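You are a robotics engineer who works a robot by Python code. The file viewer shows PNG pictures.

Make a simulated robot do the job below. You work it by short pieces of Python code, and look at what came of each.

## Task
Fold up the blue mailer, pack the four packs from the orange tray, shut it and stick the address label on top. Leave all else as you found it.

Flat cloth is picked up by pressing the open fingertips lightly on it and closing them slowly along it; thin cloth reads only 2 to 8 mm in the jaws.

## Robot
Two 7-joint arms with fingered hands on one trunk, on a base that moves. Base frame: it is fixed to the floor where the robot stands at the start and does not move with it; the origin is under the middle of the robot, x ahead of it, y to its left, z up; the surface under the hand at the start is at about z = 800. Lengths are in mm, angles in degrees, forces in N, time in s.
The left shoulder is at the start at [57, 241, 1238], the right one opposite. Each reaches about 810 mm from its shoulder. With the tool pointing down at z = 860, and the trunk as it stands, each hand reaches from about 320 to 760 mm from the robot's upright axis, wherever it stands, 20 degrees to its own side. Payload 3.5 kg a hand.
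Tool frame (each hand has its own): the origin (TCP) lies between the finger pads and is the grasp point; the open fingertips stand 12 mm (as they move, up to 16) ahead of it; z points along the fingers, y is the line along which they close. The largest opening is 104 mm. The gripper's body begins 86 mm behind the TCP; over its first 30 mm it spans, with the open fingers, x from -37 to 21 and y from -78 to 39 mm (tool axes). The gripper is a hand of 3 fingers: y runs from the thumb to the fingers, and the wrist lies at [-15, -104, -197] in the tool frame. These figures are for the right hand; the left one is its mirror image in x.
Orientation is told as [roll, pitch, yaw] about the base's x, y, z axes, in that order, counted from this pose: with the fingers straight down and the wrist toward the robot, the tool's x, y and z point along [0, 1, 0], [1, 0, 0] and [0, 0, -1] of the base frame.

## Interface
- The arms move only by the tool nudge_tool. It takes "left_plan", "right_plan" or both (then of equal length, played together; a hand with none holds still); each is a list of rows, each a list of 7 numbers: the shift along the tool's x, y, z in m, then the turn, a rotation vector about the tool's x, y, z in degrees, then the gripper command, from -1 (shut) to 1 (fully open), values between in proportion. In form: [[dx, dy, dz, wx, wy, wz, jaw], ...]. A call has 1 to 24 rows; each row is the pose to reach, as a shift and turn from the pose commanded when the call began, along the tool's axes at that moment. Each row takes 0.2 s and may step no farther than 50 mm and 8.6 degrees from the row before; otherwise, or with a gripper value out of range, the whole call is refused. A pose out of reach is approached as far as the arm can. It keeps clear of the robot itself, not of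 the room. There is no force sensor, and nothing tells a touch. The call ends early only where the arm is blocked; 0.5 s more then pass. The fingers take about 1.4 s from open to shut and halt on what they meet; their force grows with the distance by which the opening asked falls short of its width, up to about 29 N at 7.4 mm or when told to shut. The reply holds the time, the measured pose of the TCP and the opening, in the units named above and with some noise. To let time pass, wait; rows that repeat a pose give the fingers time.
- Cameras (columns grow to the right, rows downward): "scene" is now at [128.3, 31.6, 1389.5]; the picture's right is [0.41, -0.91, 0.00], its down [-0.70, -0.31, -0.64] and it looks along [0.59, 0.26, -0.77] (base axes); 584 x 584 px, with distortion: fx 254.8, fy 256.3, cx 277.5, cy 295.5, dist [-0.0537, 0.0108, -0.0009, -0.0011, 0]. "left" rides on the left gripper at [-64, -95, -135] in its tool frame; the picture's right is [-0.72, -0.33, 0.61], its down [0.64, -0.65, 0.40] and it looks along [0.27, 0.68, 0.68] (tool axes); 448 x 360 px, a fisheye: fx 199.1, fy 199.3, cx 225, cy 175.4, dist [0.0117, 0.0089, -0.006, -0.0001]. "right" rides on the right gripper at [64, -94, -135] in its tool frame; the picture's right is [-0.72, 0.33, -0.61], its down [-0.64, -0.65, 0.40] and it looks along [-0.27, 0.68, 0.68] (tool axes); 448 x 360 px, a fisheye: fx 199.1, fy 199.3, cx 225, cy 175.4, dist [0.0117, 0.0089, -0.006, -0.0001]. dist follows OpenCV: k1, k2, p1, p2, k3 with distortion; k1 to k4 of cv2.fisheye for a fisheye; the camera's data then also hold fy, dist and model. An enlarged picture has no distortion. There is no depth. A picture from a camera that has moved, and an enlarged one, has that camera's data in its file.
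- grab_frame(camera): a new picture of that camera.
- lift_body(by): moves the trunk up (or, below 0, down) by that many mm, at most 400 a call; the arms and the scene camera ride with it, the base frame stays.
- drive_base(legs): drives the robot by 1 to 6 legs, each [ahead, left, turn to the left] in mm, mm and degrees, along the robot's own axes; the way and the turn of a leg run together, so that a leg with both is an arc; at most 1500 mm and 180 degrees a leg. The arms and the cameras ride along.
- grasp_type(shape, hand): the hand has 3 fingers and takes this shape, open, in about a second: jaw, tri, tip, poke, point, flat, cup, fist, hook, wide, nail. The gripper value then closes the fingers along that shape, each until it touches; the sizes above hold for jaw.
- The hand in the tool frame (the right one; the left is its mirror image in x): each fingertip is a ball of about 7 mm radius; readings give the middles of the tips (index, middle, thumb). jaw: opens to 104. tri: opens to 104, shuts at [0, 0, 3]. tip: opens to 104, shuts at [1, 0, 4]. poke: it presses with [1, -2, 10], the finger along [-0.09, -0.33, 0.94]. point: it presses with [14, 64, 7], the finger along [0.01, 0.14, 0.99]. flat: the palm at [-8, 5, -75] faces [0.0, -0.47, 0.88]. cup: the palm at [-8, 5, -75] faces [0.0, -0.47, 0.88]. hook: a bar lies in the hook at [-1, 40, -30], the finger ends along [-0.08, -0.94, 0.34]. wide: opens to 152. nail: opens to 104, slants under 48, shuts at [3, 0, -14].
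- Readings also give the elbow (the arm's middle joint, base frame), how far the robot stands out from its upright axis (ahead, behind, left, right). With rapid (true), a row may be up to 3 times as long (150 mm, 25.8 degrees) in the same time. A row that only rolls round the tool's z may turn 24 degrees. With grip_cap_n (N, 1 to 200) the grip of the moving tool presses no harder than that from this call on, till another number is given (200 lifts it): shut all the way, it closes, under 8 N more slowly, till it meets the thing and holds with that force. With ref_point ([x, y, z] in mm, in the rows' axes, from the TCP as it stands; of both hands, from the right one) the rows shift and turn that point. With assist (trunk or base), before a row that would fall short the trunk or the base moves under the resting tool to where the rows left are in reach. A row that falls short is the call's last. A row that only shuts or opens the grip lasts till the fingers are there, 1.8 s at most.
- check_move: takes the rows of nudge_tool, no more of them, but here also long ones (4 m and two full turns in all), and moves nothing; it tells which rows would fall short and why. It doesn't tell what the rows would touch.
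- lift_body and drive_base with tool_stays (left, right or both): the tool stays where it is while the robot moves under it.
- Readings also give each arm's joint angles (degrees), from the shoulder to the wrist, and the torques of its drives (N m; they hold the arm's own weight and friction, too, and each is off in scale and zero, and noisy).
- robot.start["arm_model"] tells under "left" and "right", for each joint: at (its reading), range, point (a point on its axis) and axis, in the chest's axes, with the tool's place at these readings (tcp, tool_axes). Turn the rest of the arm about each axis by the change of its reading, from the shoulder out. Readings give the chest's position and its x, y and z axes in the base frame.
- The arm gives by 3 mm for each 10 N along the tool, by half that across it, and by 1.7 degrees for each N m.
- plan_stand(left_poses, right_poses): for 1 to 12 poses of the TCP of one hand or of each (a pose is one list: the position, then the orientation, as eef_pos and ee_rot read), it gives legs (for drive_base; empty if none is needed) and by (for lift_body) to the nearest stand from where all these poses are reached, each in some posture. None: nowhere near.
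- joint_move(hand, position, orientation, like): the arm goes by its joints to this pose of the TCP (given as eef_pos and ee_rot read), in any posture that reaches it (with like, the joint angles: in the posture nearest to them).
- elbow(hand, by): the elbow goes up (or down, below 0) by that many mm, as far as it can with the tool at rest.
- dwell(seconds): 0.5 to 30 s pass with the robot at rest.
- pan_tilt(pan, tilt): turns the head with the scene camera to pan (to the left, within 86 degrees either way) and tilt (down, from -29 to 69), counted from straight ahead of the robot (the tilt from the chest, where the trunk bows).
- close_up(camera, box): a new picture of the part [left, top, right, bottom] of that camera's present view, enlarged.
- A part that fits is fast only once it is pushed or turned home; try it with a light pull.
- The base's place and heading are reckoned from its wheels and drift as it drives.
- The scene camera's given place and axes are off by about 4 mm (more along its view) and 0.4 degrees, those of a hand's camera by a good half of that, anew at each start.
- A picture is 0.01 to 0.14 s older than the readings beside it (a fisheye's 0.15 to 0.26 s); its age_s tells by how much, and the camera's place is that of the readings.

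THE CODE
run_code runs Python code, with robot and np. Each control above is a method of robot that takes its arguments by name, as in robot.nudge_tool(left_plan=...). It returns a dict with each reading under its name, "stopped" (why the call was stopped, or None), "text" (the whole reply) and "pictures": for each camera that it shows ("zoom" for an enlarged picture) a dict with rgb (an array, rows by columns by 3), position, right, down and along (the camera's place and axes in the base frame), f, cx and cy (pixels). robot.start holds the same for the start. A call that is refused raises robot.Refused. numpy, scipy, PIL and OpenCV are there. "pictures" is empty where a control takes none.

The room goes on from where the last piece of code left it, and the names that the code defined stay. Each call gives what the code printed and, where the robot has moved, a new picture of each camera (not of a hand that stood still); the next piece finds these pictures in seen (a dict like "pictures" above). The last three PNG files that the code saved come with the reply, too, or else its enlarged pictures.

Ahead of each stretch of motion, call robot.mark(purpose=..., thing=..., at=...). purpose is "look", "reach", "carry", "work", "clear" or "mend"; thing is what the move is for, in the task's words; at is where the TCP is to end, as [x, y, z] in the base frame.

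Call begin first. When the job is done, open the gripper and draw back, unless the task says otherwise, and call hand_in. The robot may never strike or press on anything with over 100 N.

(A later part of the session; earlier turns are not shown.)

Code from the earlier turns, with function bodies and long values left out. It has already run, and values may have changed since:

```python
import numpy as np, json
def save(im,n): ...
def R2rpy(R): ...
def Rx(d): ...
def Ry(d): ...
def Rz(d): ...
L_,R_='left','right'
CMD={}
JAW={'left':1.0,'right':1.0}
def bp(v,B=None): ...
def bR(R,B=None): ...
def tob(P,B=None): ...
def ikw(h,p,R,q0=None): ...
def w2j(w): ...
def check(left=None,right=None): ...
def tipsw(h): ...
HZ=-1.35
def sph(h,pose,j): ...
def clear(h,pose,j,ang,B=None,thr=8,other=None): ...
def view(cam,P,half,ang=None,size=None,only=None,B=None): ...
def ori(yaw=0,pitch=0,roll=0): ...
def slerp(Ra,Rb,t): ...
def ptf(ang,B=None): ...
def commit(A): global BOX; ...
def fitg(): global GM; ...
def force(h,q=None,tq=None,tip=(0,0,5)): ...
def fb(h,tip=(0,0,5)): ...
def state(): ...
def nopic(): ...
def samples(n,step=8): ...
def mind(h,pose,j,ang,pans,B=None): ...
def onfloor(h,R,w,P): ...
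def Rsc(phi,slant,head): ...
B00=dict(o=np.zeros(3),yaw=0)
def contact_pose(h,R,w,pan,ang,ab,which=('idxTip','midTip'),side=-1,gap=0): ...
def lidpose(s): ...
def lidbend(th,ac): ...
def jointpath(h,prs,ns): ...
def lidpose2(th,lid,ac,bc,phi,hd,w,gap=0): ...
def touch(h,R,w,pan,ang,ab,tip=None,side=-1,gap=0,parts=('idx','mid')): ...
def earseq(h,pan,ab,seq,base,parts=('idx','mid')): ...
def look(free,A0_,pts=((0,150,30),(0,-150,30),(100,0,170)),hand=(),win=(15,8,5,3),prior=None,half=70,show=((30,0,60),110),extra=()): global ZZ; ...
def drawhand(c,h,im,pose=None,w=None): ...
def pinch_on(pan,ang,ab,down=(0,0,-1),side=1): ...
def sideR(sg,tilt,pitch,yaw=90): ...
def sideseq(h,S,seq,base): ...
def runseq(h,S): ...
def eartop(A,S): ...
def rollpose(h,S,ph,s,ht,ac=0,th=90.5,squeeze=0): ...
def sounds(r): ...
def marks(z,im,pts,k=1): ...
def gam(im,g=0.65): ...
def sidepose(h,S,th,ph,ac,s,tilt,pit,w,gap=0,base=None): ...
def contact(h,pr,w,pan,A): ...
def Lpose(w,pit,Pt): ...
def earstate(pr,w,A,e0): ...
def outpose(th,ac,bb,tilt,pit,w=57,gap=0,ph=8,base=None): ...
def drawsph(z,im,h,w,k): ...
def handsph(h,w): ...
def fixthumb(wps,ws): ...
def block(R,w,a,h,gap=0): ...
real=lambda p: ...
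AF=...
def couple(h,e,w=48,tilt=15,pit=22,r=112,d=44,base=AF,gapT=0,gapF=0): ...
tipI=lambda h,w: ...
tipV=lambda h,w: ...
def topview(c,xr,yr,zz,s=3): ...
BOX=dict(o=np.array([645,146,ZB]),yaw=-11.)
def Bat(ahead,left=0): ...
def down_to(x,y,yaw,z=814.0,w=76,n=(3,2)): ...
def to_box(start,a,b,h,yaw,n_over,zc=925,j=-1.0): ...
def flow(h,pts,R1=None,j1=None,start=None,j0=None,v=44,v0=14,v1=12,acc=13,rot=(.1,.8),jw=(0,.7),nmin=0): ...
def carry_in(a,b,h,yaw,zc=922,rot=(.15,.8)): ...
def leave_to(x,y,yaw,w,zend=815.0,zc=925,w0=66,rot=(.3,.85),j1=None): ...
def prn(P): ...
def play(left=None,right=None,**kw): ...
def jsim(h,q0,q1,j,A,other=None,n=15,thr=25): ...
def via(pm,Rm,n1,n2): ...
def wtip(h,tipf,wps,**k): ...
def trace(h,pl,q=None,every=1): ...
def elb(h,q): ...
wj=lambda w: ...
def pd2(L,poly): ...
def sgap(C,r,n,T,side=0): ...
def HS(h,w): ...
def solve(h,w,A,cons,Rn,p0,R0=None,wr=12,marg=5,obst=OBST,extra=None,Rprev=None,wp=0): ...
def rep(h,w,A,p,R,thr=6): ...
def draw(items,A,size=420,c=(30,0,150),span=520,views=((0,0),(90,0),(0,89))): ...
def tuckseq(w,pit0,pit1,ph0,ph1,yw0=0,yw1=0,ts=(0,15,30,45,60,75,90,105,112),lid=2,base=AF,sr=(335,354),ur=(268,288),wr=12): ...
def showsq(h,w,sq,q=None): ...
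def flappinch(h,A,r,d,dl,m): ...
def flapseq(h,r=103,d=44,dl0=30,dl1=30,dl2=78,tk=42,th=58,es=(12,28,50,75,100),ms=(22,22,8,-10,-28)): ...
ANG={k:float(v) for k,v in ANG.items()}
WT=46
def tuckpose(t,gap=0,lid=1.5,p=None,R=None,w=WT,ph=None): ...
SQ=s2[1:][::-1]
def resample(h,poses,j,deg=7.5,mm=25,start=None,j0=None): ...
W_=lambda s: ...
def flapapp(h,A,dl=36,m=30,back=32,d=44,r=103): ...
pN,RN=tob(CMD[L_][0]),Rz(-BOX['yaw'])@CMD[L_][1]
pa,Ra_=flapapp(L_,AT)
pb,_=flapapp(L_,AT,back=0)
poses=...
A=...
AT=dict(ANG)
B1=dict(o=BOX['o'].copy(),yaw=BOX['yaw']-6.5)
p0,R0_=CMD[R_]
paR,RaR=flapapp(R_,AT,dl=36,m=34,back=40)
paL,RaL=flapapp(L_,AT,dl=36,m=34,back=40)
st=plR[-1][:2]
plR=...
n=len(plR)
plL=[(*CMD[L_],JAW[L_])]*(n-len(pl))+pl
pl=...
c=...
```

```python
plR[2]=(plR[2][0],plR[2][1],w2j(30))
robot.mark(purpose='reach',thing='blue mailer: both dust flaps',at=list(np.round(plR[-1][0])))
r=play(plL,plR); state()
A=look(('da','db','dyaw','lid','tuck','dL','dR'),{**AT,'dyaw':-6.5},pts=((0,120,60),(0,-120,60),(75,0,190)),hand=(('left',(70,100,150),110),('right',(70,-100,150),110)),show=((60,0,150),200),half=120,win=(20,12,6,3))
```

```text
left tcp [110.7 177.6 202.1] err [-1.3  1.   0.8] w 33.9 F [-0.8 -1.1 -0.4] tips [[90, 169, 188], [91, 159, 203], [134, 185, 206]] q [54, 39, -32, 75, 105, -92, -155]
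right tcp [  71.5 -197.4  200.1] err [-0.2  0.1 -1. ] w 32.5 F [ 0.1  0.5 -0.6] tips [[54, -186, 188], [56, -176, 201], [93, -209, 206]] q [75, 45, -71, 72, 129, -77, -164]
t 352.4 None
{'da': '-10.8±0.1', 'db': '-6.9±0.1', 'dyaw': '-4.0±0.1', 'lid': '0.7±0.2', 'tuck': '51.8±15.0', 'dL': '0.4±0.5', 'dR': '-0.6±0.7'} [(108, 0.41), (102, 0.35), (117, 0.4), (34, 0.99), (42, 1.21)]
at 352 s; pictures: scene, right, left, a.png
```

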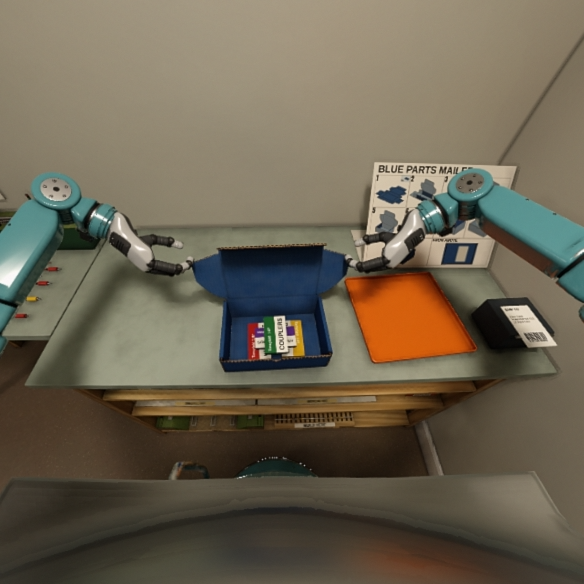

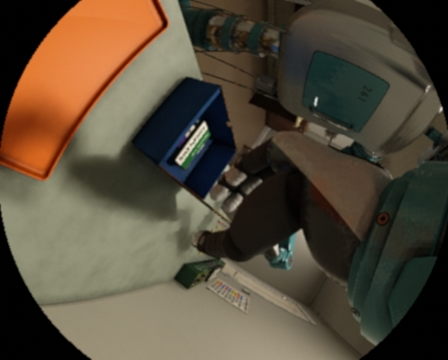

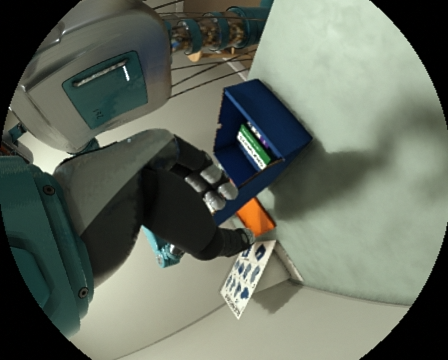

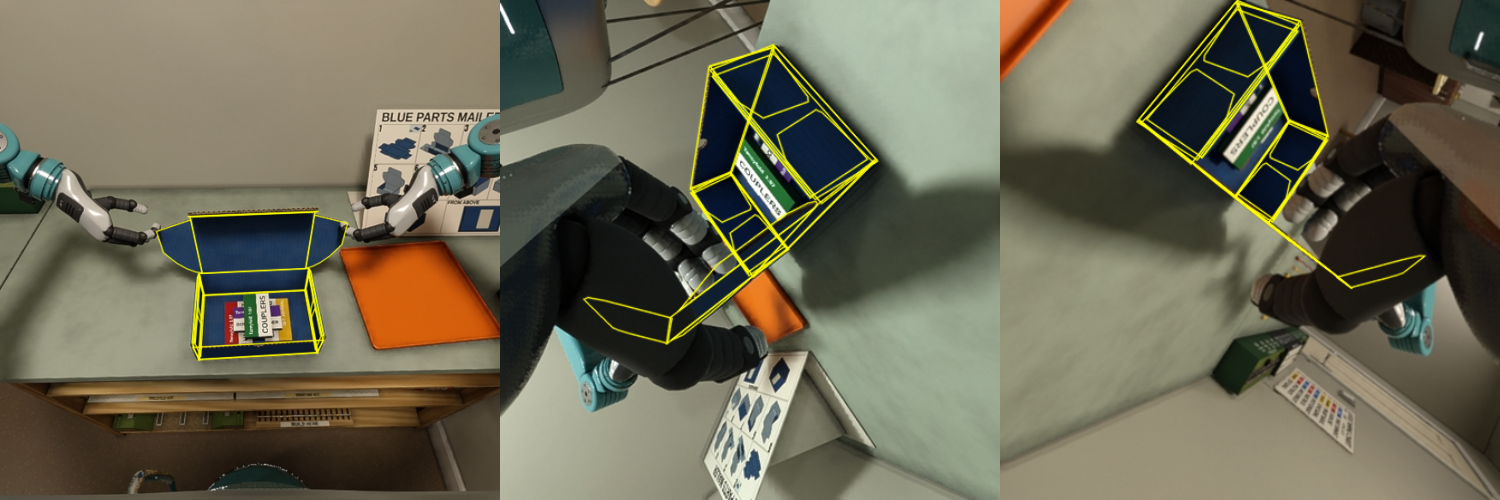

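```python
ANG.update({k:float(v) for k,v in commit(A).items()}); AT=dict(ANG); AF.update(back=ANG['back'])
pls={}
for h in (L_,R_):
    p1,R1=flapapp(h,AT,dl=36,m=36,back=22); p2,R2=flapapp(h,AT,dl=36,m=36,back=0)
    p3,R3=flappinch(h,{**AT,'dL':8,'dR':8},103,44,36,28)
    pls[h]=[(bp(p1),slerp(CMD[h][1],bR(R1),.7),w2j(34)),(bp((p1+2*p2)/3),bR(R2),w2j(33)),(bp(p2),bR(R2),w2j(28)),(bp(p3),bR(R3),w2j(12)),(bp(p3),bR(R3),-1.0)]
    for p,R,j in pls[h][:3]: print(h,np.round(tob(p)),clear(h,(p,R),j,AT,thr=14))
    print(np.round(tob(CMD[h][0])))
check(pls[L_],pls[R_])
```

```text
BOX [621.3 141.2 802.7] -2.03 edge a -114.9
left [ 91. 174. 191.] ['dL:idxTip 11']
left [ 90. 162. 182.] ['dL:th 8']
left [ 90. 156. 178.] ['dL:th 3']
[110. 192. 201.]
right [  92. -174.  191.] ['dR:midTip 11']
right [  91. -162.  182.] ['dR:th 8']
right [  90. -156.  178.] ['dR:th 3']
[  96. -185.  201.]
left steps [28.4  4.8] 5
right steps [15.7  5.2] 5
every row is in reach
left fingertips at the last pose, as now bent (base frame): [[691.0, 283.0, 970.0], [693.0, 273.0, 984.0], [733.0, 303.0, 986.0]]
right fingertips at the last pose, as now bent (base frame): [[681.0, -6.0, 969.0], [684.0, 3.0, 982.0], [722.0, -30.0, 984.0]]
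at 352 s; pictures: scene
```

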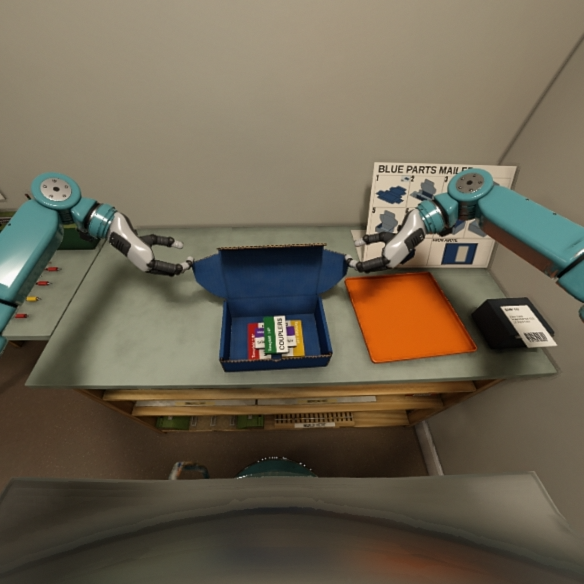

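```python
for h,pp in ((L_,[96,190,200]),(R_,[93,-183,199])):
    pls[h]=[(bp(pp),slerp(CMD[h][1],pls[h][0][1],.5),w2j(34))]+pls[h]
    print(clear(h,pls[h][0][:2],w2j(34),AT,thr=14))
r=play(pls[L_],pls[R_],grip_cap_n=24); state()
def look2(A0,free=('da','db','dyaw','lid','dL','dR'),win=(14,9,5,3),hh=150):
    return look(free,A0,pts=((0,120,60),(0,-120,60),(60,0,170)),hand=(('left',(50,100,hh),100),('right',(50,-100,hh),100)),show=((40,0,130),190),half=120,win=win)
A=look2({**AT,'dL':8,'dR':8})
```

```text
['dL:idxTip 8']
['dR:midTip 10']
left tcp [ 81.9 153.3 180.3] err [-2.  -2.   1.9] w 3.8 F [ 1.   2.2 -0.4] tips [[81, 154, 175], [82, 143, 186], [92, 158, 181]] q [47, 39, -32, 87, 102, -84, -144]
right tcp [  81.7 -156.9  177.6] err [-2.2 -1.6 -0.8] w 8.8 F [ 1.2 -0.6 -4.5] tips [[76, -158, 167], [78, -145, 184], [89, -162, 177]] q [72, 44, -72, 76, 128, -72, -159]
t 355.5 None
{'da': '11.2±0.1', 'db': '-2.2±0.1', 'dyaw': '-1.3±0.1', 'lid': '4.8±0.2', 'dL': '13.2±0.4', 'dR': '9.9±0.4'} [(105, 0.38), (103, 0.31), (106, 0.34), (92, 0.77), (63, 1.06)]
at 355 s; pictures: scene, right, left, a.png
```

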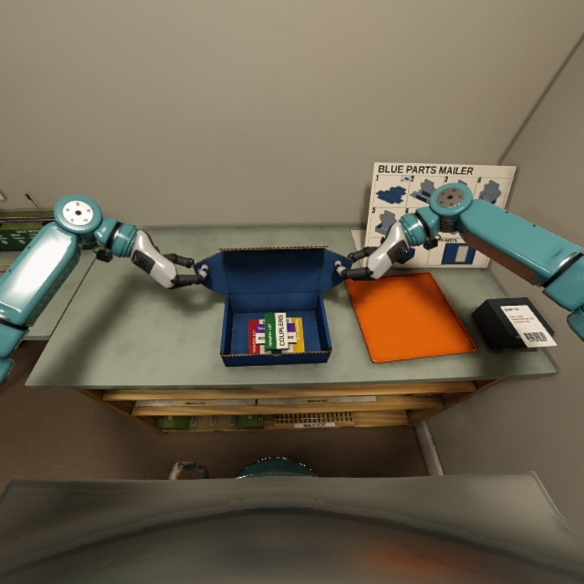

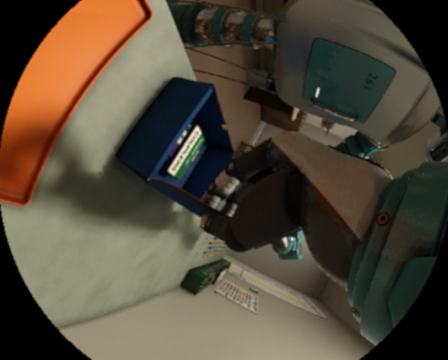

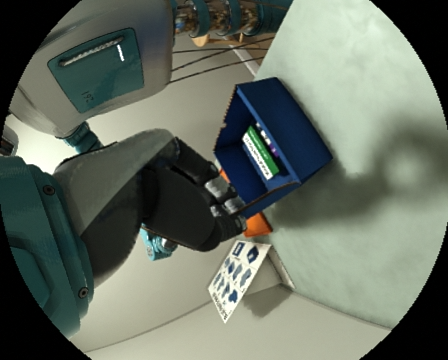

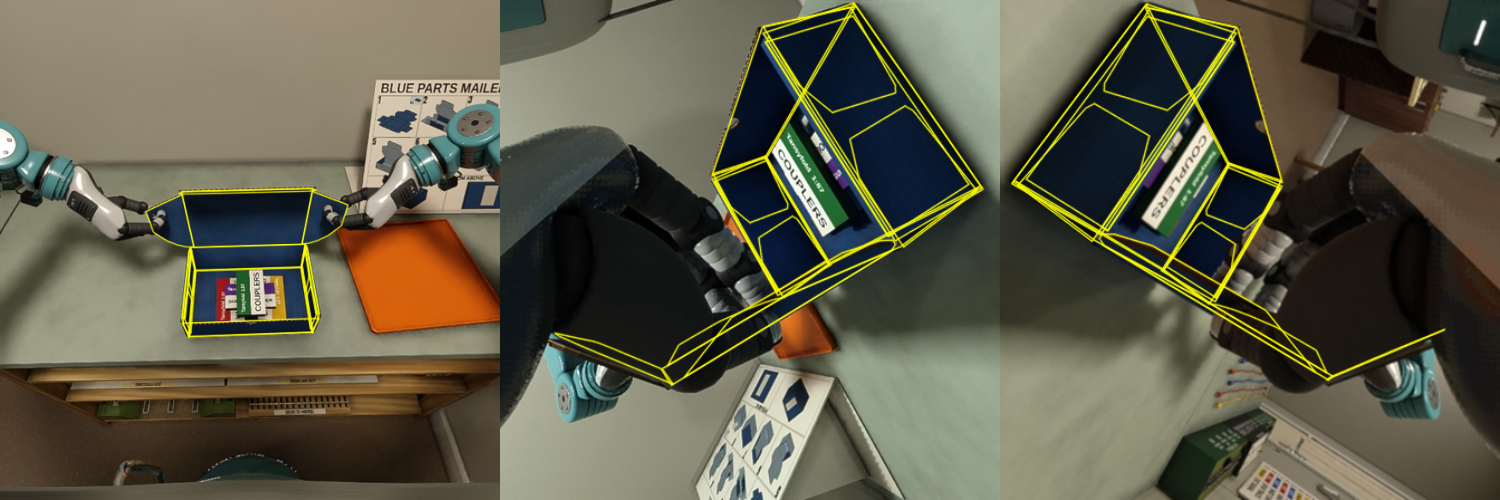

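```python
ANG.update({k:float(v) for k,v in commit(A).items()})
def pinfo():
    T=ptf(ANG); o={}
    for h,pan in ((L_,'dL'),(R_,'dR')):
        M,t=T[pan]; sg=1 if h==L_ else -1
        L=(tipsw(h)-t)@M; c=((CMD[h][0]+3*CMD[h][1][:,2])-t)@M; f=lambda l:np.round([l[0]-151.5,sg*l[1]-109.8,l[2]-HZ],1)
        o[h]=f(c); print(h,'cmd r,d,n',f(c),'tips',[f(l).tolist() for l in L])
    return o
PI=pinfo()
def both(seq,B=None):
    out={}
    for h in (L_,R_):
        r_,d_=RD[h]; out[h]=[]
        for e,lid,dl,m in seq:
            p,R=flappinch(h,{**ANG,'dL':e,'dR':e,'lid':lid},r_,d_,dl,m); out[h].append((bp(p,B),bR(R,B)))
    return out
RD={h:(PI[h][0],PI[h][1]) for h in PI}; print(RD)
```

```text
BOX [632.5 138.6 802.7] -3.29 edge a -126.2
left cmd r,d,n [103.   49.2   2.2] tips [[101.5, 51.1, 6.8], [112.8, 40.3, 8.2], [107.2, 52.0, -5.4]]
right cmd r,d,n [103.1  40.3  -0.3] tips [[93.6, 46.4, 7.8], [110.5, 33.9, 8.8], [103.8, 48.3, -5.5]]
{'left': (np.float64(103.0), np.float64(49.2)), 'right': (np.float64(103.1), np.float64(40.3))}
at 355 s; pictures: none, as the robot has not moved
```

```python
RD={L_:(103.5,48.),R_:(103.,42.5)}
def run2(seq,B=None,deg=6.5,mm=14,j=-1.0,dry=False):
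    o=both(seq,B); pls={h:resample(h,o[h],j,deg=deg,mm=mm) for h in o}; n=max(len(v) for v in pls.values())
    for h in o:
        k=0
        while len(pls[h])<n: k+=1; pls[h]=resample(h,o[h],j,deg=deg*(1-.03*k),mm=mm*(1-.03*k))
    if dry: check(pls[L_],pls[R_]); return pls
    return play(pls[L_],pls[R_])
robot.mark(purpose='work',thing='blue mailer: fold both dust flaps in',at=list(np.round(bp([40,-103,181]))))
r=run2([(28,4,35,22),(45,3.5,34,12),(62,3,33,0)]); state()
A=look2({**ANG,'dL':60,'dR':60,'lid':3})
```

```text
left tcp [ 43.2 135.1 182.3] err [0.3 1.6 1.9] w 2.4 F [-0.4 -3.2  0.4] tips [[41, 135, 175], [49, 129, 188], [49, 143, 180]] q [30, 45, -28, 112, 89, -54, -105]
right tcp [  48.2 -133.1  178.1] err [ 0.4 -2.2 -1.6] w 6.6 F [ 0.6  5.5 -0.7] tips [[45, -129, 171], [52, -124, 186], [52, -140, 178]] q [66, 58, -76, 106, 120, -31, -122]
t 357.2 None
{'da': '3.6±0.1', 'db': '0.4±0.1', 'dyaw': '-0.4±0.1', 'lid': '3.2±0.4', 'dL': '59.5±0.6', 'dR': '61.2±0.6'} [(93, 0.39), (88, 0.38), (89, 0.37), (52, 1.09), (60, 0.9)]
at 357 s; pictures: scene, right, left, a.png
```

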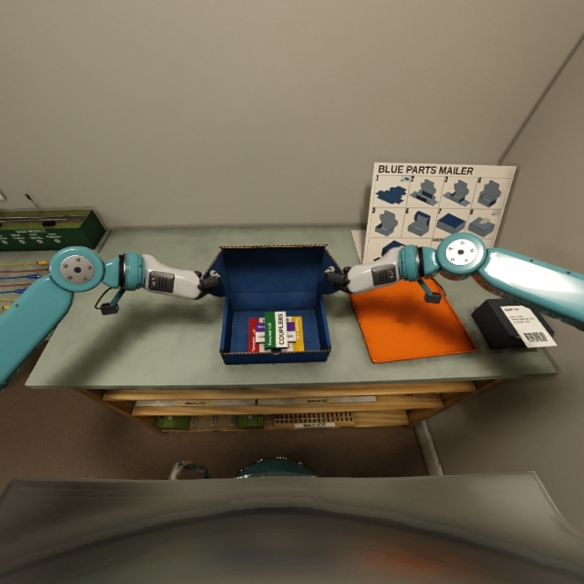

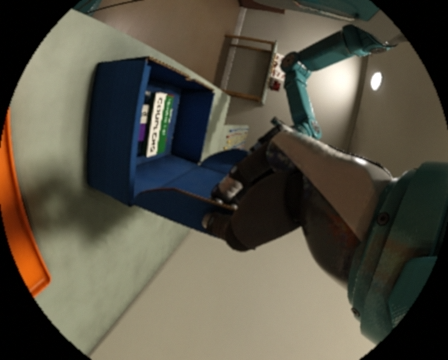

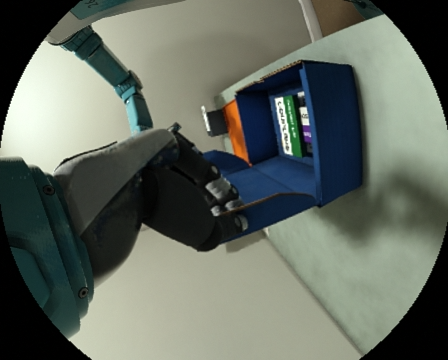

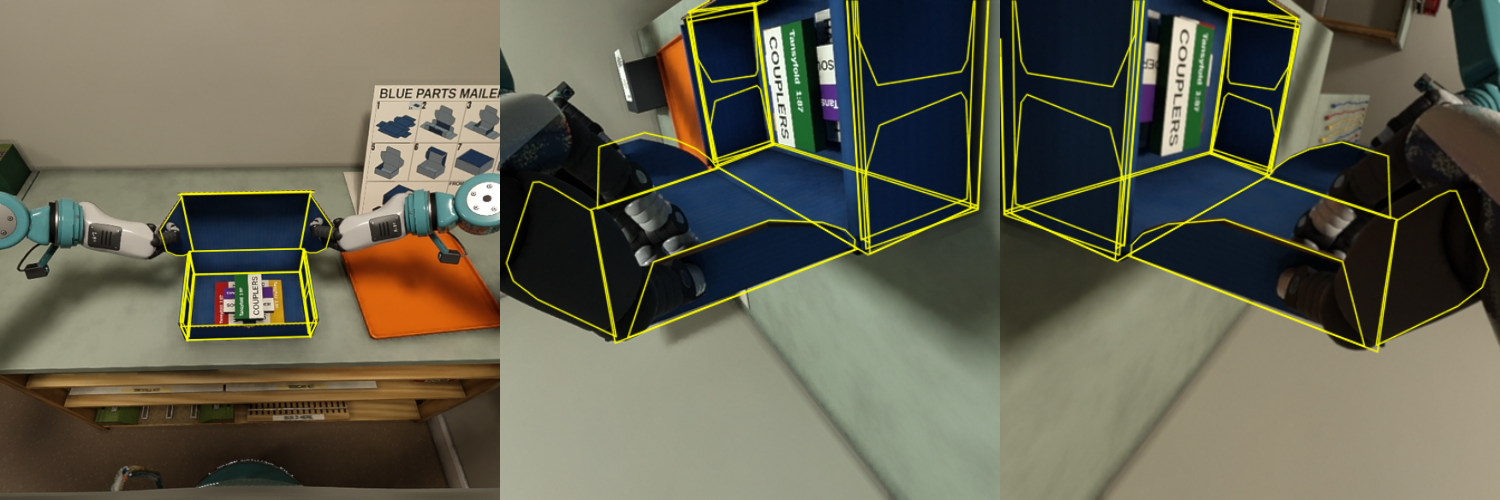

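```python
ANG.update({k:float(v) for k,v in commit(A).items()}); PI=pinfo()
RD={L_:(103.,49.),R_:(103.,43.)}
seq1=[(80,3,31,-14),(103,5,31,-28),(102,18,41,-29)]
seq2=[(100,35,54,-29),(97,55,68,-29)]
pls=run2(seq1+seq2,dry=True)
for h in pls: trace(h,pls[h],every=3)
for h in (L_,R_):
    for e,lid,dl,m in seq1+seq2:
        A_={**ANG,'dL':e,'dR':e,'lid':lid}; p,R=flappinch(h,A_,*RD[h],dl,m); nm,C,rr=sph(h,(p,R),-.94)
        print(h,lid,p.round(),[s for s in rep(h,3,A_,p,R,thr=14) if s[:2] not in('dL','dR')],'lowest',(C[:,2]-rr).min().round())
```

```text
BOX [636.1 138.7 802.7] -3.71 edge a -129.8
left cmd r,d,n [103.5  51.5   4.3] tips [[100.1, 55.9, 4.1], [112.6, 46.9, 5.5], [105.4, 53.6, -6.5]]
right cmd r,d,n [103.   44.5   1.6] tips [[96.0, 47.7, 4.4], [110.8, 40.0, 5.7], [102.7, 47.0, -8.4]]
left steps [15.   6.3] 11
right steps [14.8  6.3] 11
every row is in reach
left fingertips at the last pose, as now bent (base frame): [[612.0, 243.0, 901.0], [617.0, 242.0, 916.0], [619.0, 253.0, 904.0]]
right fingertips at the last pose, as now bent (base frame): [[603.0, 40.0, 905.0], [607.0, 39.0, 922.0], [607.0, 28.0, 909.0]]
0 [681. 260. 983.] [  57.   -6. -117.] [26, 43, -27, 114, 87, -48, -103] 0 30
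3 [673. 236. 980.] [  63.  -14. -106.] [21, 45, -35, 120, 66, -23, -82] 0 24
6 [639. 240. 954.] [  68.  -16. -111.] [34, 59, -65, 119, 57, 5, -72] 0 25
9 [618. 244. 920.] [  74.  -14. -116.] [29, 58, -68, 113, 32, 17, -57] 0 31
10 [614. 246. 906.] [  76.  -14. -117.] [27, 57, -67, 110, 25, 20, -54] 0 34
0 [672.  13. 982.] [-57.  -5. 111.] [39, 50, -44, 108, 100, -40, -110] 0 36
3 [668.  36. 980.] [-62. -14.  98.] [26, 46, -39, 116, 77, -23, -90] 0 28
6 [632.  36. 957.] [-68. -16. 103.] [5, 32, -18, 116, 91, -37, -123] 0 28
9 [609.  35. 924.] [-74. -14. 108.] [-3, 15, -3, 111, 94, -56, -145] 0 27
10 [604.  35. 911.] [-76. -14. 110.] [-4, 13, -1, 108, 95, -60, -152] 0 20
left 3 [ 37. 119. 180.] [] lowest 166.0
left 5 [ 34. 100. 178.] [] lowest 142.0
left 18 [ 11. 101. 165.] [] lowest 115.0
left 35 [-12. 102. 140.] [] lowest 78.0
left 55 [-29. 105. 104.] ['tuck:mid 9@367,108'] lowest 31.0
right 3 [  43. -118.  180.] [] lowest 165.0
right 5 [  39. -101.  178.] [] lowest 142.0
right 18 [  17. -102.  166.] [] lowest 117.0
right 35 [  -7. -103.  143.] [] lowest 81.0
right 55 [ -26. -106.  108.] ['tuck:mid 5@362,-109'] lowest 35.0
at 357 s; pictures: scene
```

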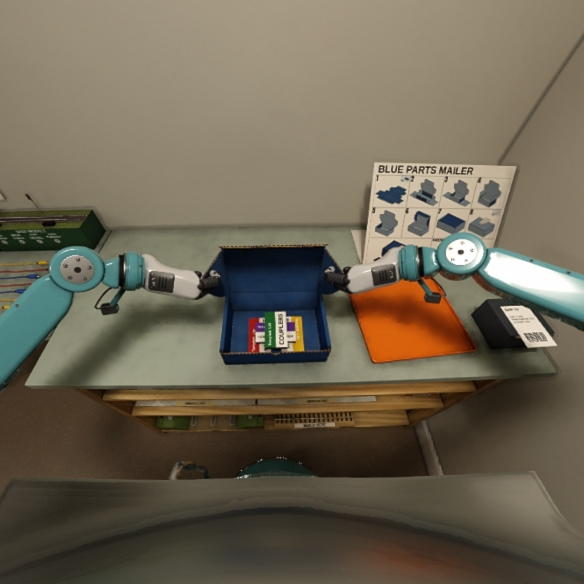

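```python
RD={L_:(103.,50.),R_:(103.,43.5)}
seq1=[(80,3,31,-11),(104,6,32,-22),(104,17,40,-23)]
r=run2(seq1); state()
A=look2({**ANG,'dL':100,'dR':100,'lid':17},hh=140)
```

```text
left tcp [ 12.5 100.8 169.8] err [0.3 2.4 4. ] w 2.6 F [-1.1 -1.7 -3.9] tips [[13, 97, 164], [19, 98, 179], [16, 109, 168]] q [7, 36, -25, 126, 50, -29, -78]
right tcp [  19.1 -101.4  167.8] err [ 0.7 -1.5  0.7] w 5.2 F [-2.6  0.5  0.2] tips [[19, -95, 162], [25, -96, 177], [19, -107, 167]] q [90, 53, -126, 122, 119, 32, -110]
t 359.0 None
{'da': '0.2±0.1', 'db': '1.0±0.2', 'dyaw': '-0.5±0.1', 'lid': '14.3±0.1', 'dL': '103.9±0.6', 'dR': '104.1±0.6'} [(92, 0.45), (91, 0.33), (94, 0.45), (45, 1.34), (45, 0.59)]
at 359 s; pictures: scene, right, left, a.png
```

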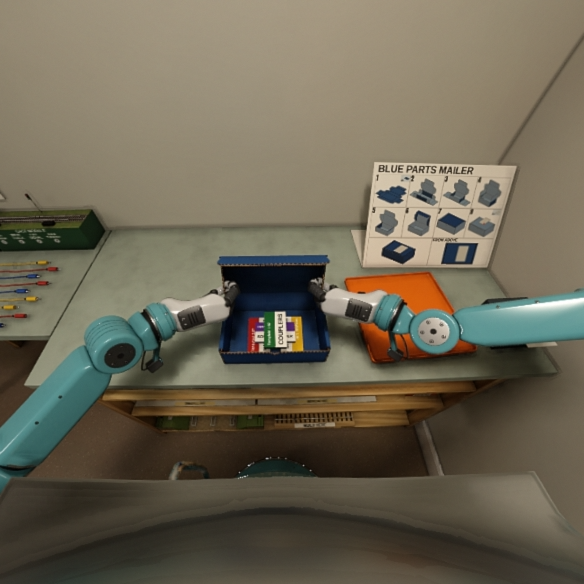

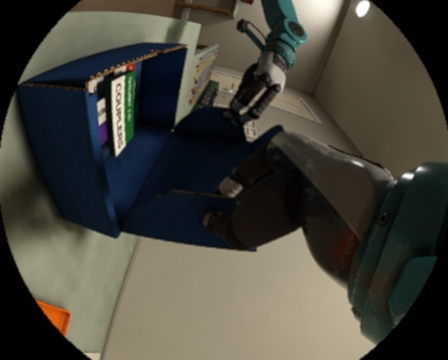

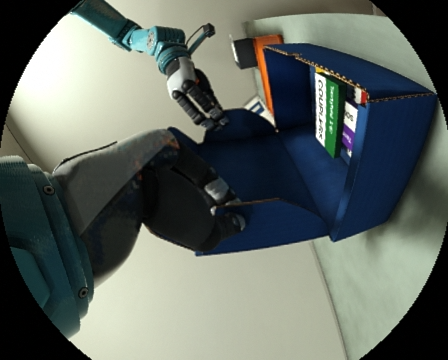

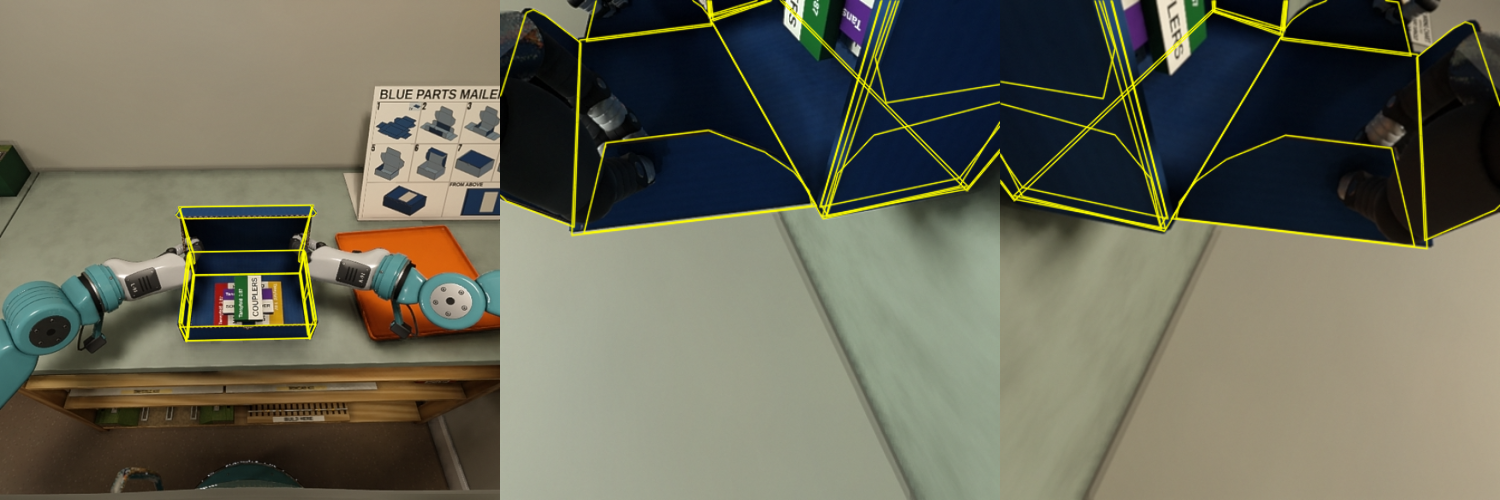

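```python
ANG.update({k:float(v) for k,v in commit(A).items()}); PI=pinfo()
save(np.hstack([view(h,CMD[h][0],45,size=600)[1] for h in (L_,R_)]),'a.png')
from PIL import Image
im=np.array(Image.open('a.png')); save(gam(im) if 'gam' in globals() else im,'a.png')
```

```text
BOX [636.4 139.8 802.7] -4.2 edge a -130.0
left cmd r,d,n [100.8  55.9  -0.4] tips [[100.6, 58.4, 0.0], [114.3, 49.4, 0.9], [104.2, 52.0, -11.4]]
right cmd r,d,n [100.8  47.3  -1.9] tips [[97.4, 50.8, 1.7], [111.6, 42.3, 2.5], [102.1, 46.7, -10.0]]
at 359 s; pictures: a.png
```

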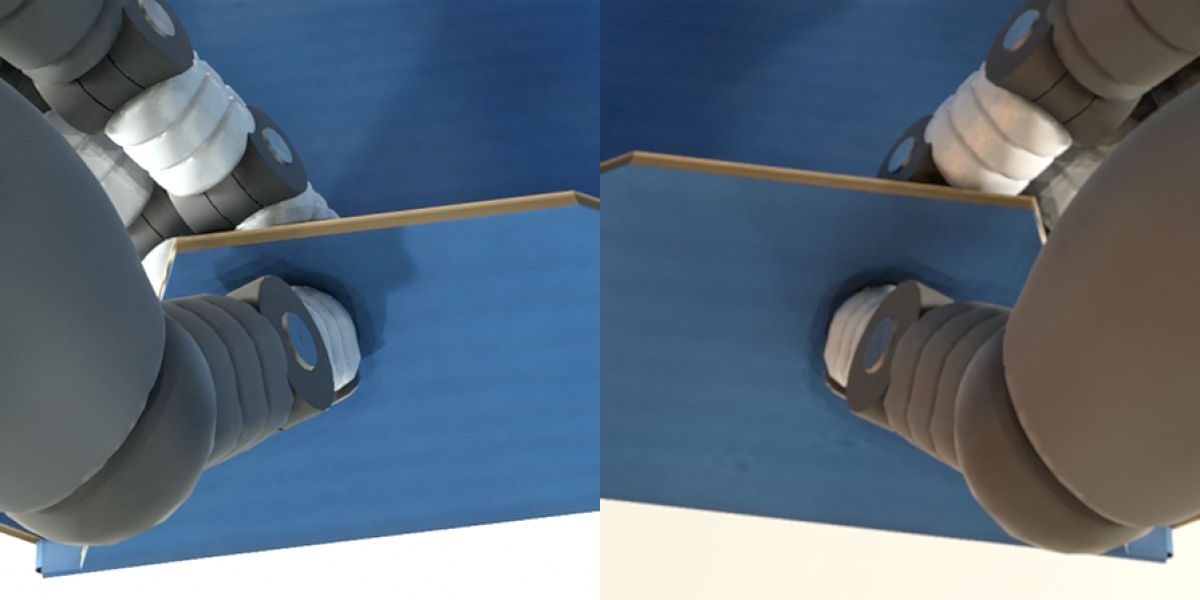

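```python
RD={L_:(102.5,54.5),R_:(101.5,47.)}
seq2=[(104,30,50,-24),(103,45,61,-25),(99,55,68,-25)]
robot.mark(purpose='work',thing='blue mailer: lower the lid, dust flaps inside',at=list(np.round(bp([-30,-104,104]))))
r=run2(seq2,mm=13); state()
A=look(('da','db','dyaw','lid','tuck'),{**ANG,'dL':93,'dR':93,'lid':55},pts=((0,100,80),(0,-100,80),(-40,0,160)),hand=(('left',(0,100,100),100),('right',(0,-100,100),100)),show=((0,0,110),190),half=110,win=(14,9,5,3))
im=np.array(Image.open('a.png')); save(gam(im),'a.png')
```

```text
left tcp [-34.6 103.7 104.3] err [-2.2  1.3  4.8] w 2.8 F [ 1.9 -3.6 -4.4] tips [[-35, 101, 98], [-30, 101, 115], [-30, 112, 104]] q [31, 58, -76, 113, 53, 22, -82]
right tcp [ -27.7 -105.2  106.6] err [-0.8 -1.6  2.1] w 5.3 F [ 0.3  4.3 -4.8] tips [[-28, -99, 102], [-25, -100, 119], [-25, -111, 107]] q [71, 53, -124, 111, 79, 42, -94]
t 360.8 None
{'da': '1.2±0.2', 'db': '0.7±0.2', 'dyaw': '-0.3±0.1', 'lid': '57.0±0.2', 'tuck': '40.4±0.9'} [(65, 0.51), (66, 0.27), (70, 0.51), (39, 1.3), (34, 1.25)]
at 361 s; pictures: scene, right, left, a.png
```

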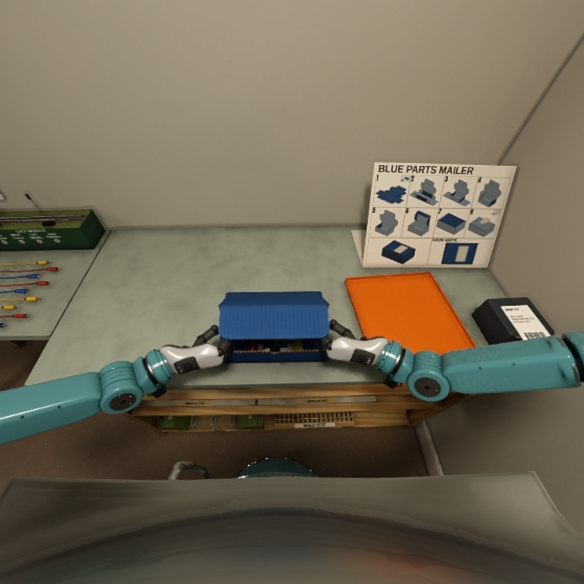

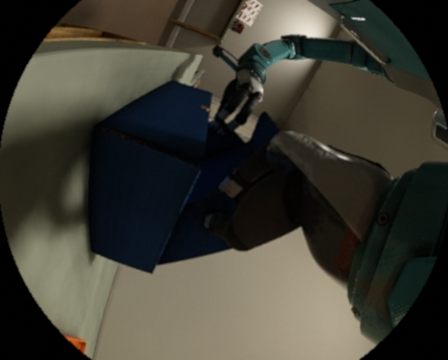

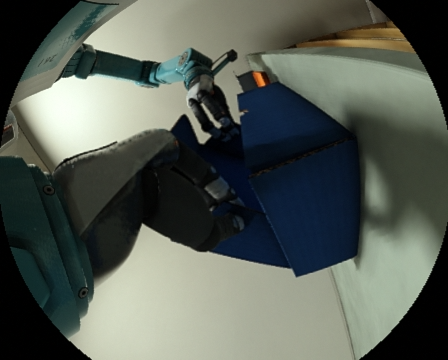

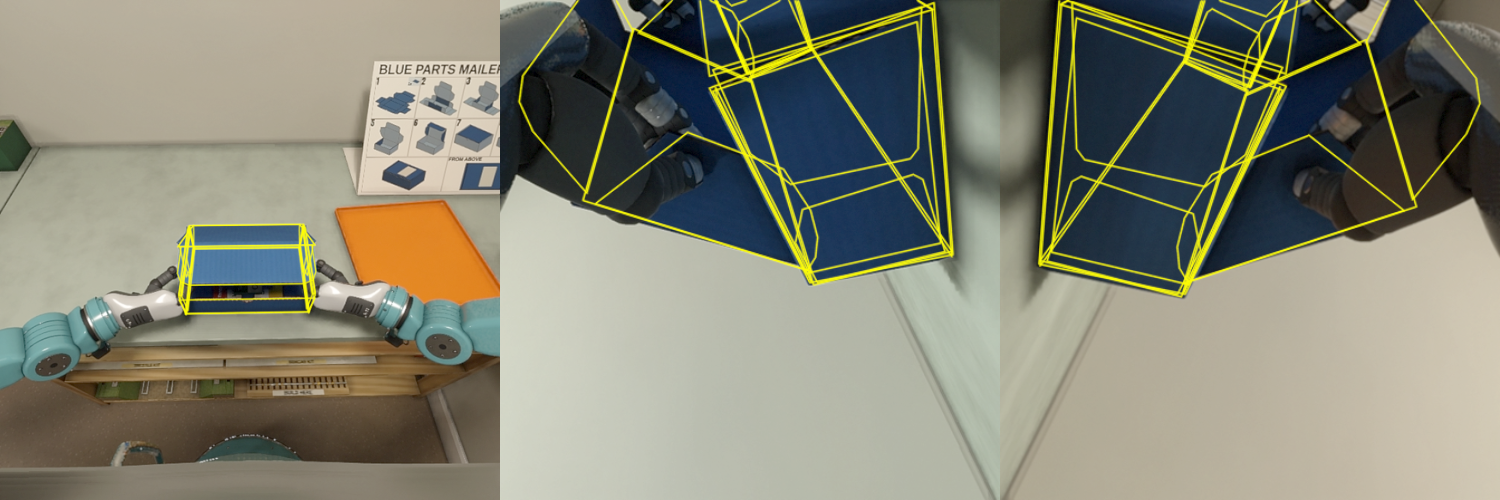

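```python
ANG.update({k:float(v) for k,v in commit(A).items()}); ANG.update(dL=88.5,dR=88.5)
WC=68; BT=-32; YC=-20
def cup(t,lid,s=47,gap=0,p=None,R=None,w=WC,gapF=None,ur=(250,285)):
    A={**ANG,'lid':lid,'tuck':t}
    Rn=Ry(-(lid-56))@Ry(-(-14+(t-40)*.5))@ori(YC)
    p,R,c=solve(L_,w,A,[('T','tuck',-1,(300+s-1,300+s+1),(BT-1,BT+1),gap),('F','lid',-1,ur,(-90,0),gap if gapF is None else gapF)],Rn,np.array([-40,-45,170.]) if p is None else p,R,wr=25,marg=6,obst=('lid','tuck','front'))
    return (f'{t}/{lid}',p,R,A,c)
CS=[cup(41,57,50,8)]
for t,l,s in ((42,57,50),(48,56,50),(60,55,49),(74,55,47),(88,55,45),(101,56,43),(101,64,41),(100,72,38),(99,77,33)): CS.append(cup(t,l,s,0,CS[-1][1],CS[-1][2]))
showsq(L_,WC,CS,np.array([57,10,-60,110,20,-80,60.]))
Ab={**ANG,'lid':55,'tuck':60}
pB,RB,c=solve(R_,100,Ab,[('F','back',-1,(115,125),(-58,-50),0),('T','oR',-1,(-40,60),(-175,-160),3)],ori(42),np.array([50,-90,50.]),wr=25,marg=7)
print(pB.round(),R2rpy(RB).round(),c,rep(R_,100,Ab,pB,RB,12),ikw(R_,bp(pB),bR(RB),[60,30,-70,90,60,-60,10.]))
for s in CS: print(s[0],clear(L_,W_(s),w2j(WC),s[3],thr=30,other=(bp(pB),bR(RB),w2j(100)))[-1:],clear(L_,W_(s),w2j(WC),s[3],thr=60,other=(*CMD[R_],-1))[-1:])
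save(np.vstack([draw([(L_,WC,CS[i][1],CS[i][2]),(R_,100,pB,RB)],CS[i][3],c=np.array([-20,-50,170]),span=560) for i in (1,6,9)]),'a.png')
```

```text
BOX [637.6 140.4 802.7] -4.55 edge a -131.2
41/57 [-43. -45. 176.] [-0.17 -0.02 -0.98] [ 0.93 -0.33 -0.16] 0.8 rot 112 [] [86, 15, -89, 110, 54, -81, 79] 0 34
42/57 [-43. -46. 166.] [-0.18 -0.01 -0.98] [ 0.93 -0.34 -0.17] 0.3 rot 1 ['lid:idxTip -0@274,-65', 'lid:midTip 2@269,-49', 'tuck:thTip 0@349,-31'] [88, 14, -93, 109, 55, -78, 80] 0 35
48/56 [-42. -47. 166.] [-0.14 -0.01 -0.99] [ 0.93 -0.33 -0.13] 0.5 rot 2 ['lid:idxTip -0@273,-66', 'lid:midTip 3@269,-50', 'tuck:thTip 0@349,-33'] [88, 14, -93, 110, 52, -79, 82] 0 34
60/55 [-38. -46. 162.] [-0.06 -0.01 -1.  ] [ 0.94 -0.33 -0.05] 0.5 rot 5 ['lid:idxTip -0@270,-65', 'lid:midTip 3@265,-49', 'tuck:thTip 0@348,-32'] [86, 14, -94, 112, 45, -81, 84] 0 32
74/55 [-34. -45. 155.] [ 0.04 -0.   -1.  ] [ 0.94 -0.34  0.03] 0.0 rot 5 ['lid:idxTip -0@264,-65', 'lid:midTip 4@260,-49', 'tuck:thTip 0@346,-31'] [83, 14, -94, 114, 37, -84, 84] 0 30
88/55 [-29. -47. 148.] [ 0.13  0.01 -0.99] [ 0.93 -0.36  0.11] 0.5 rot 5 ['lid:idxTip 0@258,-67', 'lid:midTip 5@254,-51', 'tuck:thTip -0@346,-32'] [79, 13, -94, 115, 28, -87, 82] 0 28
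101/56 [-24. -51. 141.] [ 0.2   0.04 -0.98] [ 0.89 -0.42  0.17] 6.0 rot 6 ['lid:idxTip 0@252,-73', 'tuck:thTip 0@345,-33'] [74, 13, -92, 114, 21, -88, 75] 0 27
101/64 [-32. -52. 126.] [ 0.33  0.05 -0.94] [ 0.86 -0.44  0.27] 8.9 rot 7 ['lid:idxTip 0@252,-75', 'tuck:thTip 0@344,-33'] [59, 12, -86, 115, 1, -91, 64] 0 24
100/72 [-38. -53. 111.] [ 0.43  0.06 -0.9 ] [ 0.81 -0.46  0.35] 13.4 rot 7 ['lid:idxTip 0@252,-77', 'tuck:thTip 0@341,-33'] [36, 9, -73, 115, -20, -85, 45] 0 29
99/77 [-41. -54. 103.] [ 0.47  0.09 -0.88] [ 0.78 -0.5   0.37] 23.3 rot 4 ['lid:idxTip 0@252,-80', 'tuck:thTip 0@336,-33'] [25, 6, -66, 114, -29, -78, 32] 0 29
[ 59. -93.  57.] [ 9.  1. 44.] 68.78625015131463 ['lid:idx 1@148,-56', 'dR:th 11@216,-114', 'back:idx 1@151,-53', 'oR:th 3@22,-196', 'iR:th 9@22,-202', 'sR:th 5@22,-181'] (array([ 55.54397168,  32.34785584, -63.88812947,  86.69704477,
        64.80415444, -52.87827771,   2.21288222]), np.float64(3.7592260890015456e-08), np.float64(55.347855843336276))
41/57 ['tuck:thTip 8'] ['hand:idxTip 35']
42/57 ['tuck:thTip 0'] ['hand:idxTip 28']
48/56 ['tuck:thTip 0'] ['hand:idxTip 29']
60/55 ['tuck:thTip 0'] ['hand:idxTip 32']
74/55 ['tuck:thTip 0'] ['hand:thTip 29']
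88/55 ['hand:idx 28'] ['hand:thTip 25']
101/56 ['hand:idx 21'] ['hand:thTip 24']
101/64 ['hand:idx 17'] ['hand:idxTip 14']
100/72 ['hand:idx 19'] ['hand:idxTip 5']
99/77 ['hand:idx 20'] ['hand:idx -3']
at 361 s; pictures: a.png
```

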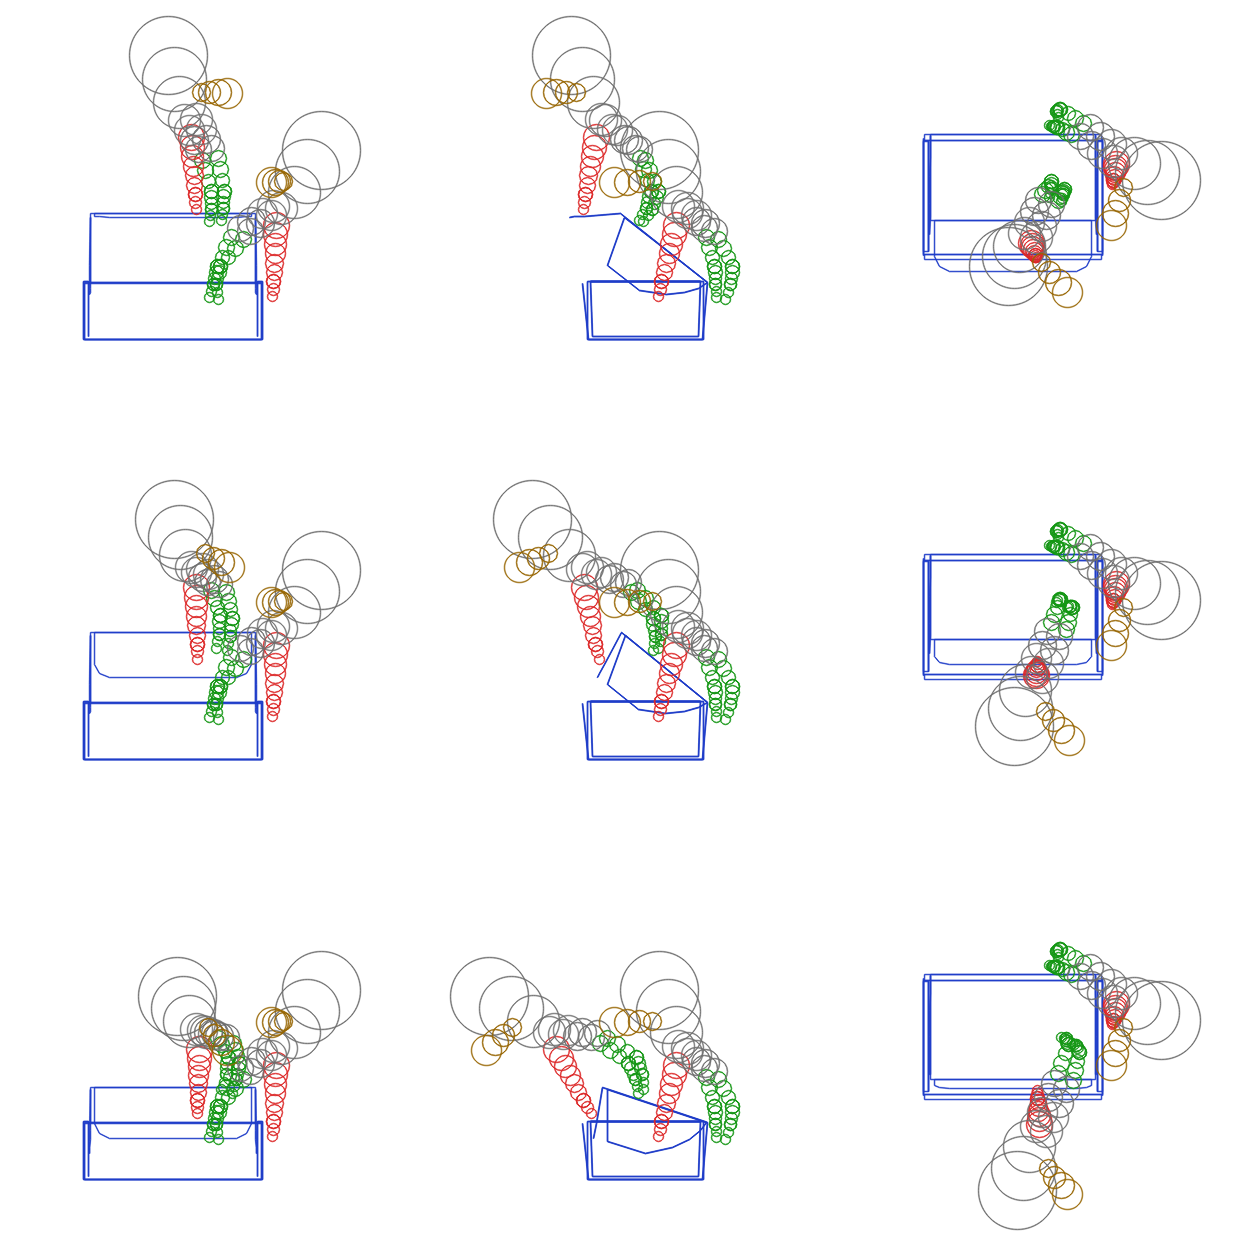

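```python
pL,RL=CMD[L_]; pR,RR=CMD[R_]; ey=Rz(BOX['yaw'])@np.array([0,1.,0]); ex=Rz(BOX['yaw'])@np.array([1.,0,0]); ez=np.array([0,0,1.])
pL1=pL+ey*9+ez*3+ex*-1; pR1=pR-ey*9+ez*1
plL=[(pL+ey*5+ez*2,RL,-1.0),(pL1,RL,-1.0),(pL1,RL,w2j(18))]; plR=[(pR-ey*5,RR,-1.0),(pR1,RR,-1.0),(pR1,RR,-1.0)]
b1=tob(pL1); print(b1)
fl=flow(L_,[bp(b1+[-30,6,3]),bp(b1+[-42,38,18]),bp([-78,160,175]),bp([-66,105,222]),bp([-50,10,214]),bp(CS[0][1]+[0,8,10]),bp(CS[0][1])],bR(CS[0][2]),w2j(WC),start=(pL1,RL),j0=w2j(18),v0=12,v1=6,v=40,rot=(.14,.93),jw=(.3,.7))
plL+=fl
for p,R,j in plL[2:]: print(np.round(tob(p)),round((j+1)*52),clear(L_,(p,R),j,ANG,thr=12,other=(pR1,RR,-1)))
trace(L_,plL,every=2); check(plL,plR)
```

```text
[-35.26488422 110.45369028 102.48278545]
[-35. 110. 102.] 18 ['dL:thTip 5']
[-42. 110. 103.] 18 ['dL:thTip 5']
[-57. 113. 104.] 18 ['dL:thTip 7']
[-72. 128. 109.] 18 []
[-77. 148. 120.] 18 []
[-78. 156. 143.] 18 []
[-78. 160. 167.] 22 []
[-77. 155. 190.] 29 []
[-73. 138. 207.] 36 []
[-69. 118. 219.] 43 []
[-64.  95. 222.] 50 []
[-60.  71. 221.] 57 []
[-56.  47. 219.] 64 []
[-52.  23. 216.] 68 []
[-48.   0. 211.] 68 []
[-45. -21. 199.] 68 []
[-43. -35. 187.] 68 []
[-43. -43. 179.] 68 ['lid:idxTip 10', 'tuck:thTip 10']
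[-43. -45. 176.] 68 ['lid:idxTip 8', 'tuck:thTip 8']
0 [612. 249. 904.] [  76.  -14. -113.] [26, 57, -69, 112, 44, 19, -74] 0 32
2 [611. 253. 905.] [  76.  -14. -113.] [21, 57, -62, 113, 34, 18, -65] 0 31
4 [589. 257. 907.] [  76.  -14. -113.] [13, 57, -56, 116, 29, 17, -63] 0 28
6 [572. 294. 923.] [  67.  -18. -103.] [-6, 61, -37, 126, 41, 9, -67] 0 18
8 [572. 306. 970.] [ 54. -21. -89.] [-20, 47, -10, 141, 40, -20, -56] 0 3
10 [ 576.  284. 1010.] [ 41. -21. -75.] [-6, 35, -13, 144, 26, -55, -31] 70 0
12 [ 581.  240. 1025.] [ 28. -18. -61.] [25, 35, -39, 144, 15, -81, 4] 51 0
14 [ 586.  192. 1022.] [ 16. -12. -48.] [68, 34, -75, 141, 24, -89, 47] 0 3
16 [ 589.  144. 1014.] [  6.  -4. -37.] [92, 24, -93, 128, 42, -82, 74] 0 16
18 [591. 109. 990.] [ -2.   5. -27.] [91, 17, -93, 114, 53, -79, 80] 0 30
20 [591.  99. 978.] [ -4.   9. -24.] [90, 15, -93, 110, 56, -78, 81] 0 34
left steps [24.1  7.9] 21
right steps [5. 0.] 21
left hand would fall short: row 10, 11, 12, 13, 14, 15, 16, 17, 18, 19, 20, 21 (row 10: joint 4 at its end (1 is at the shoulder); short by 16.0 mm and 5.0 degrees; another posture of the arm reaches the last pose; with assist the robot looks for a place from which the rows are in reach)
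left fingertips at the last pose, as now bent (base frame): [[589.0, 93.0, 977.0], [598.0, 107.0, 975.0], [583.0, 105.0, 980.0]]
right fingertips at the last pose, as now bent (base frame): [[602.0, 35.0, 904.0], [605.0, 34.0, 920.0], [604.0, 22.0, 908.0]]
at 361 s; pictures: scene
```

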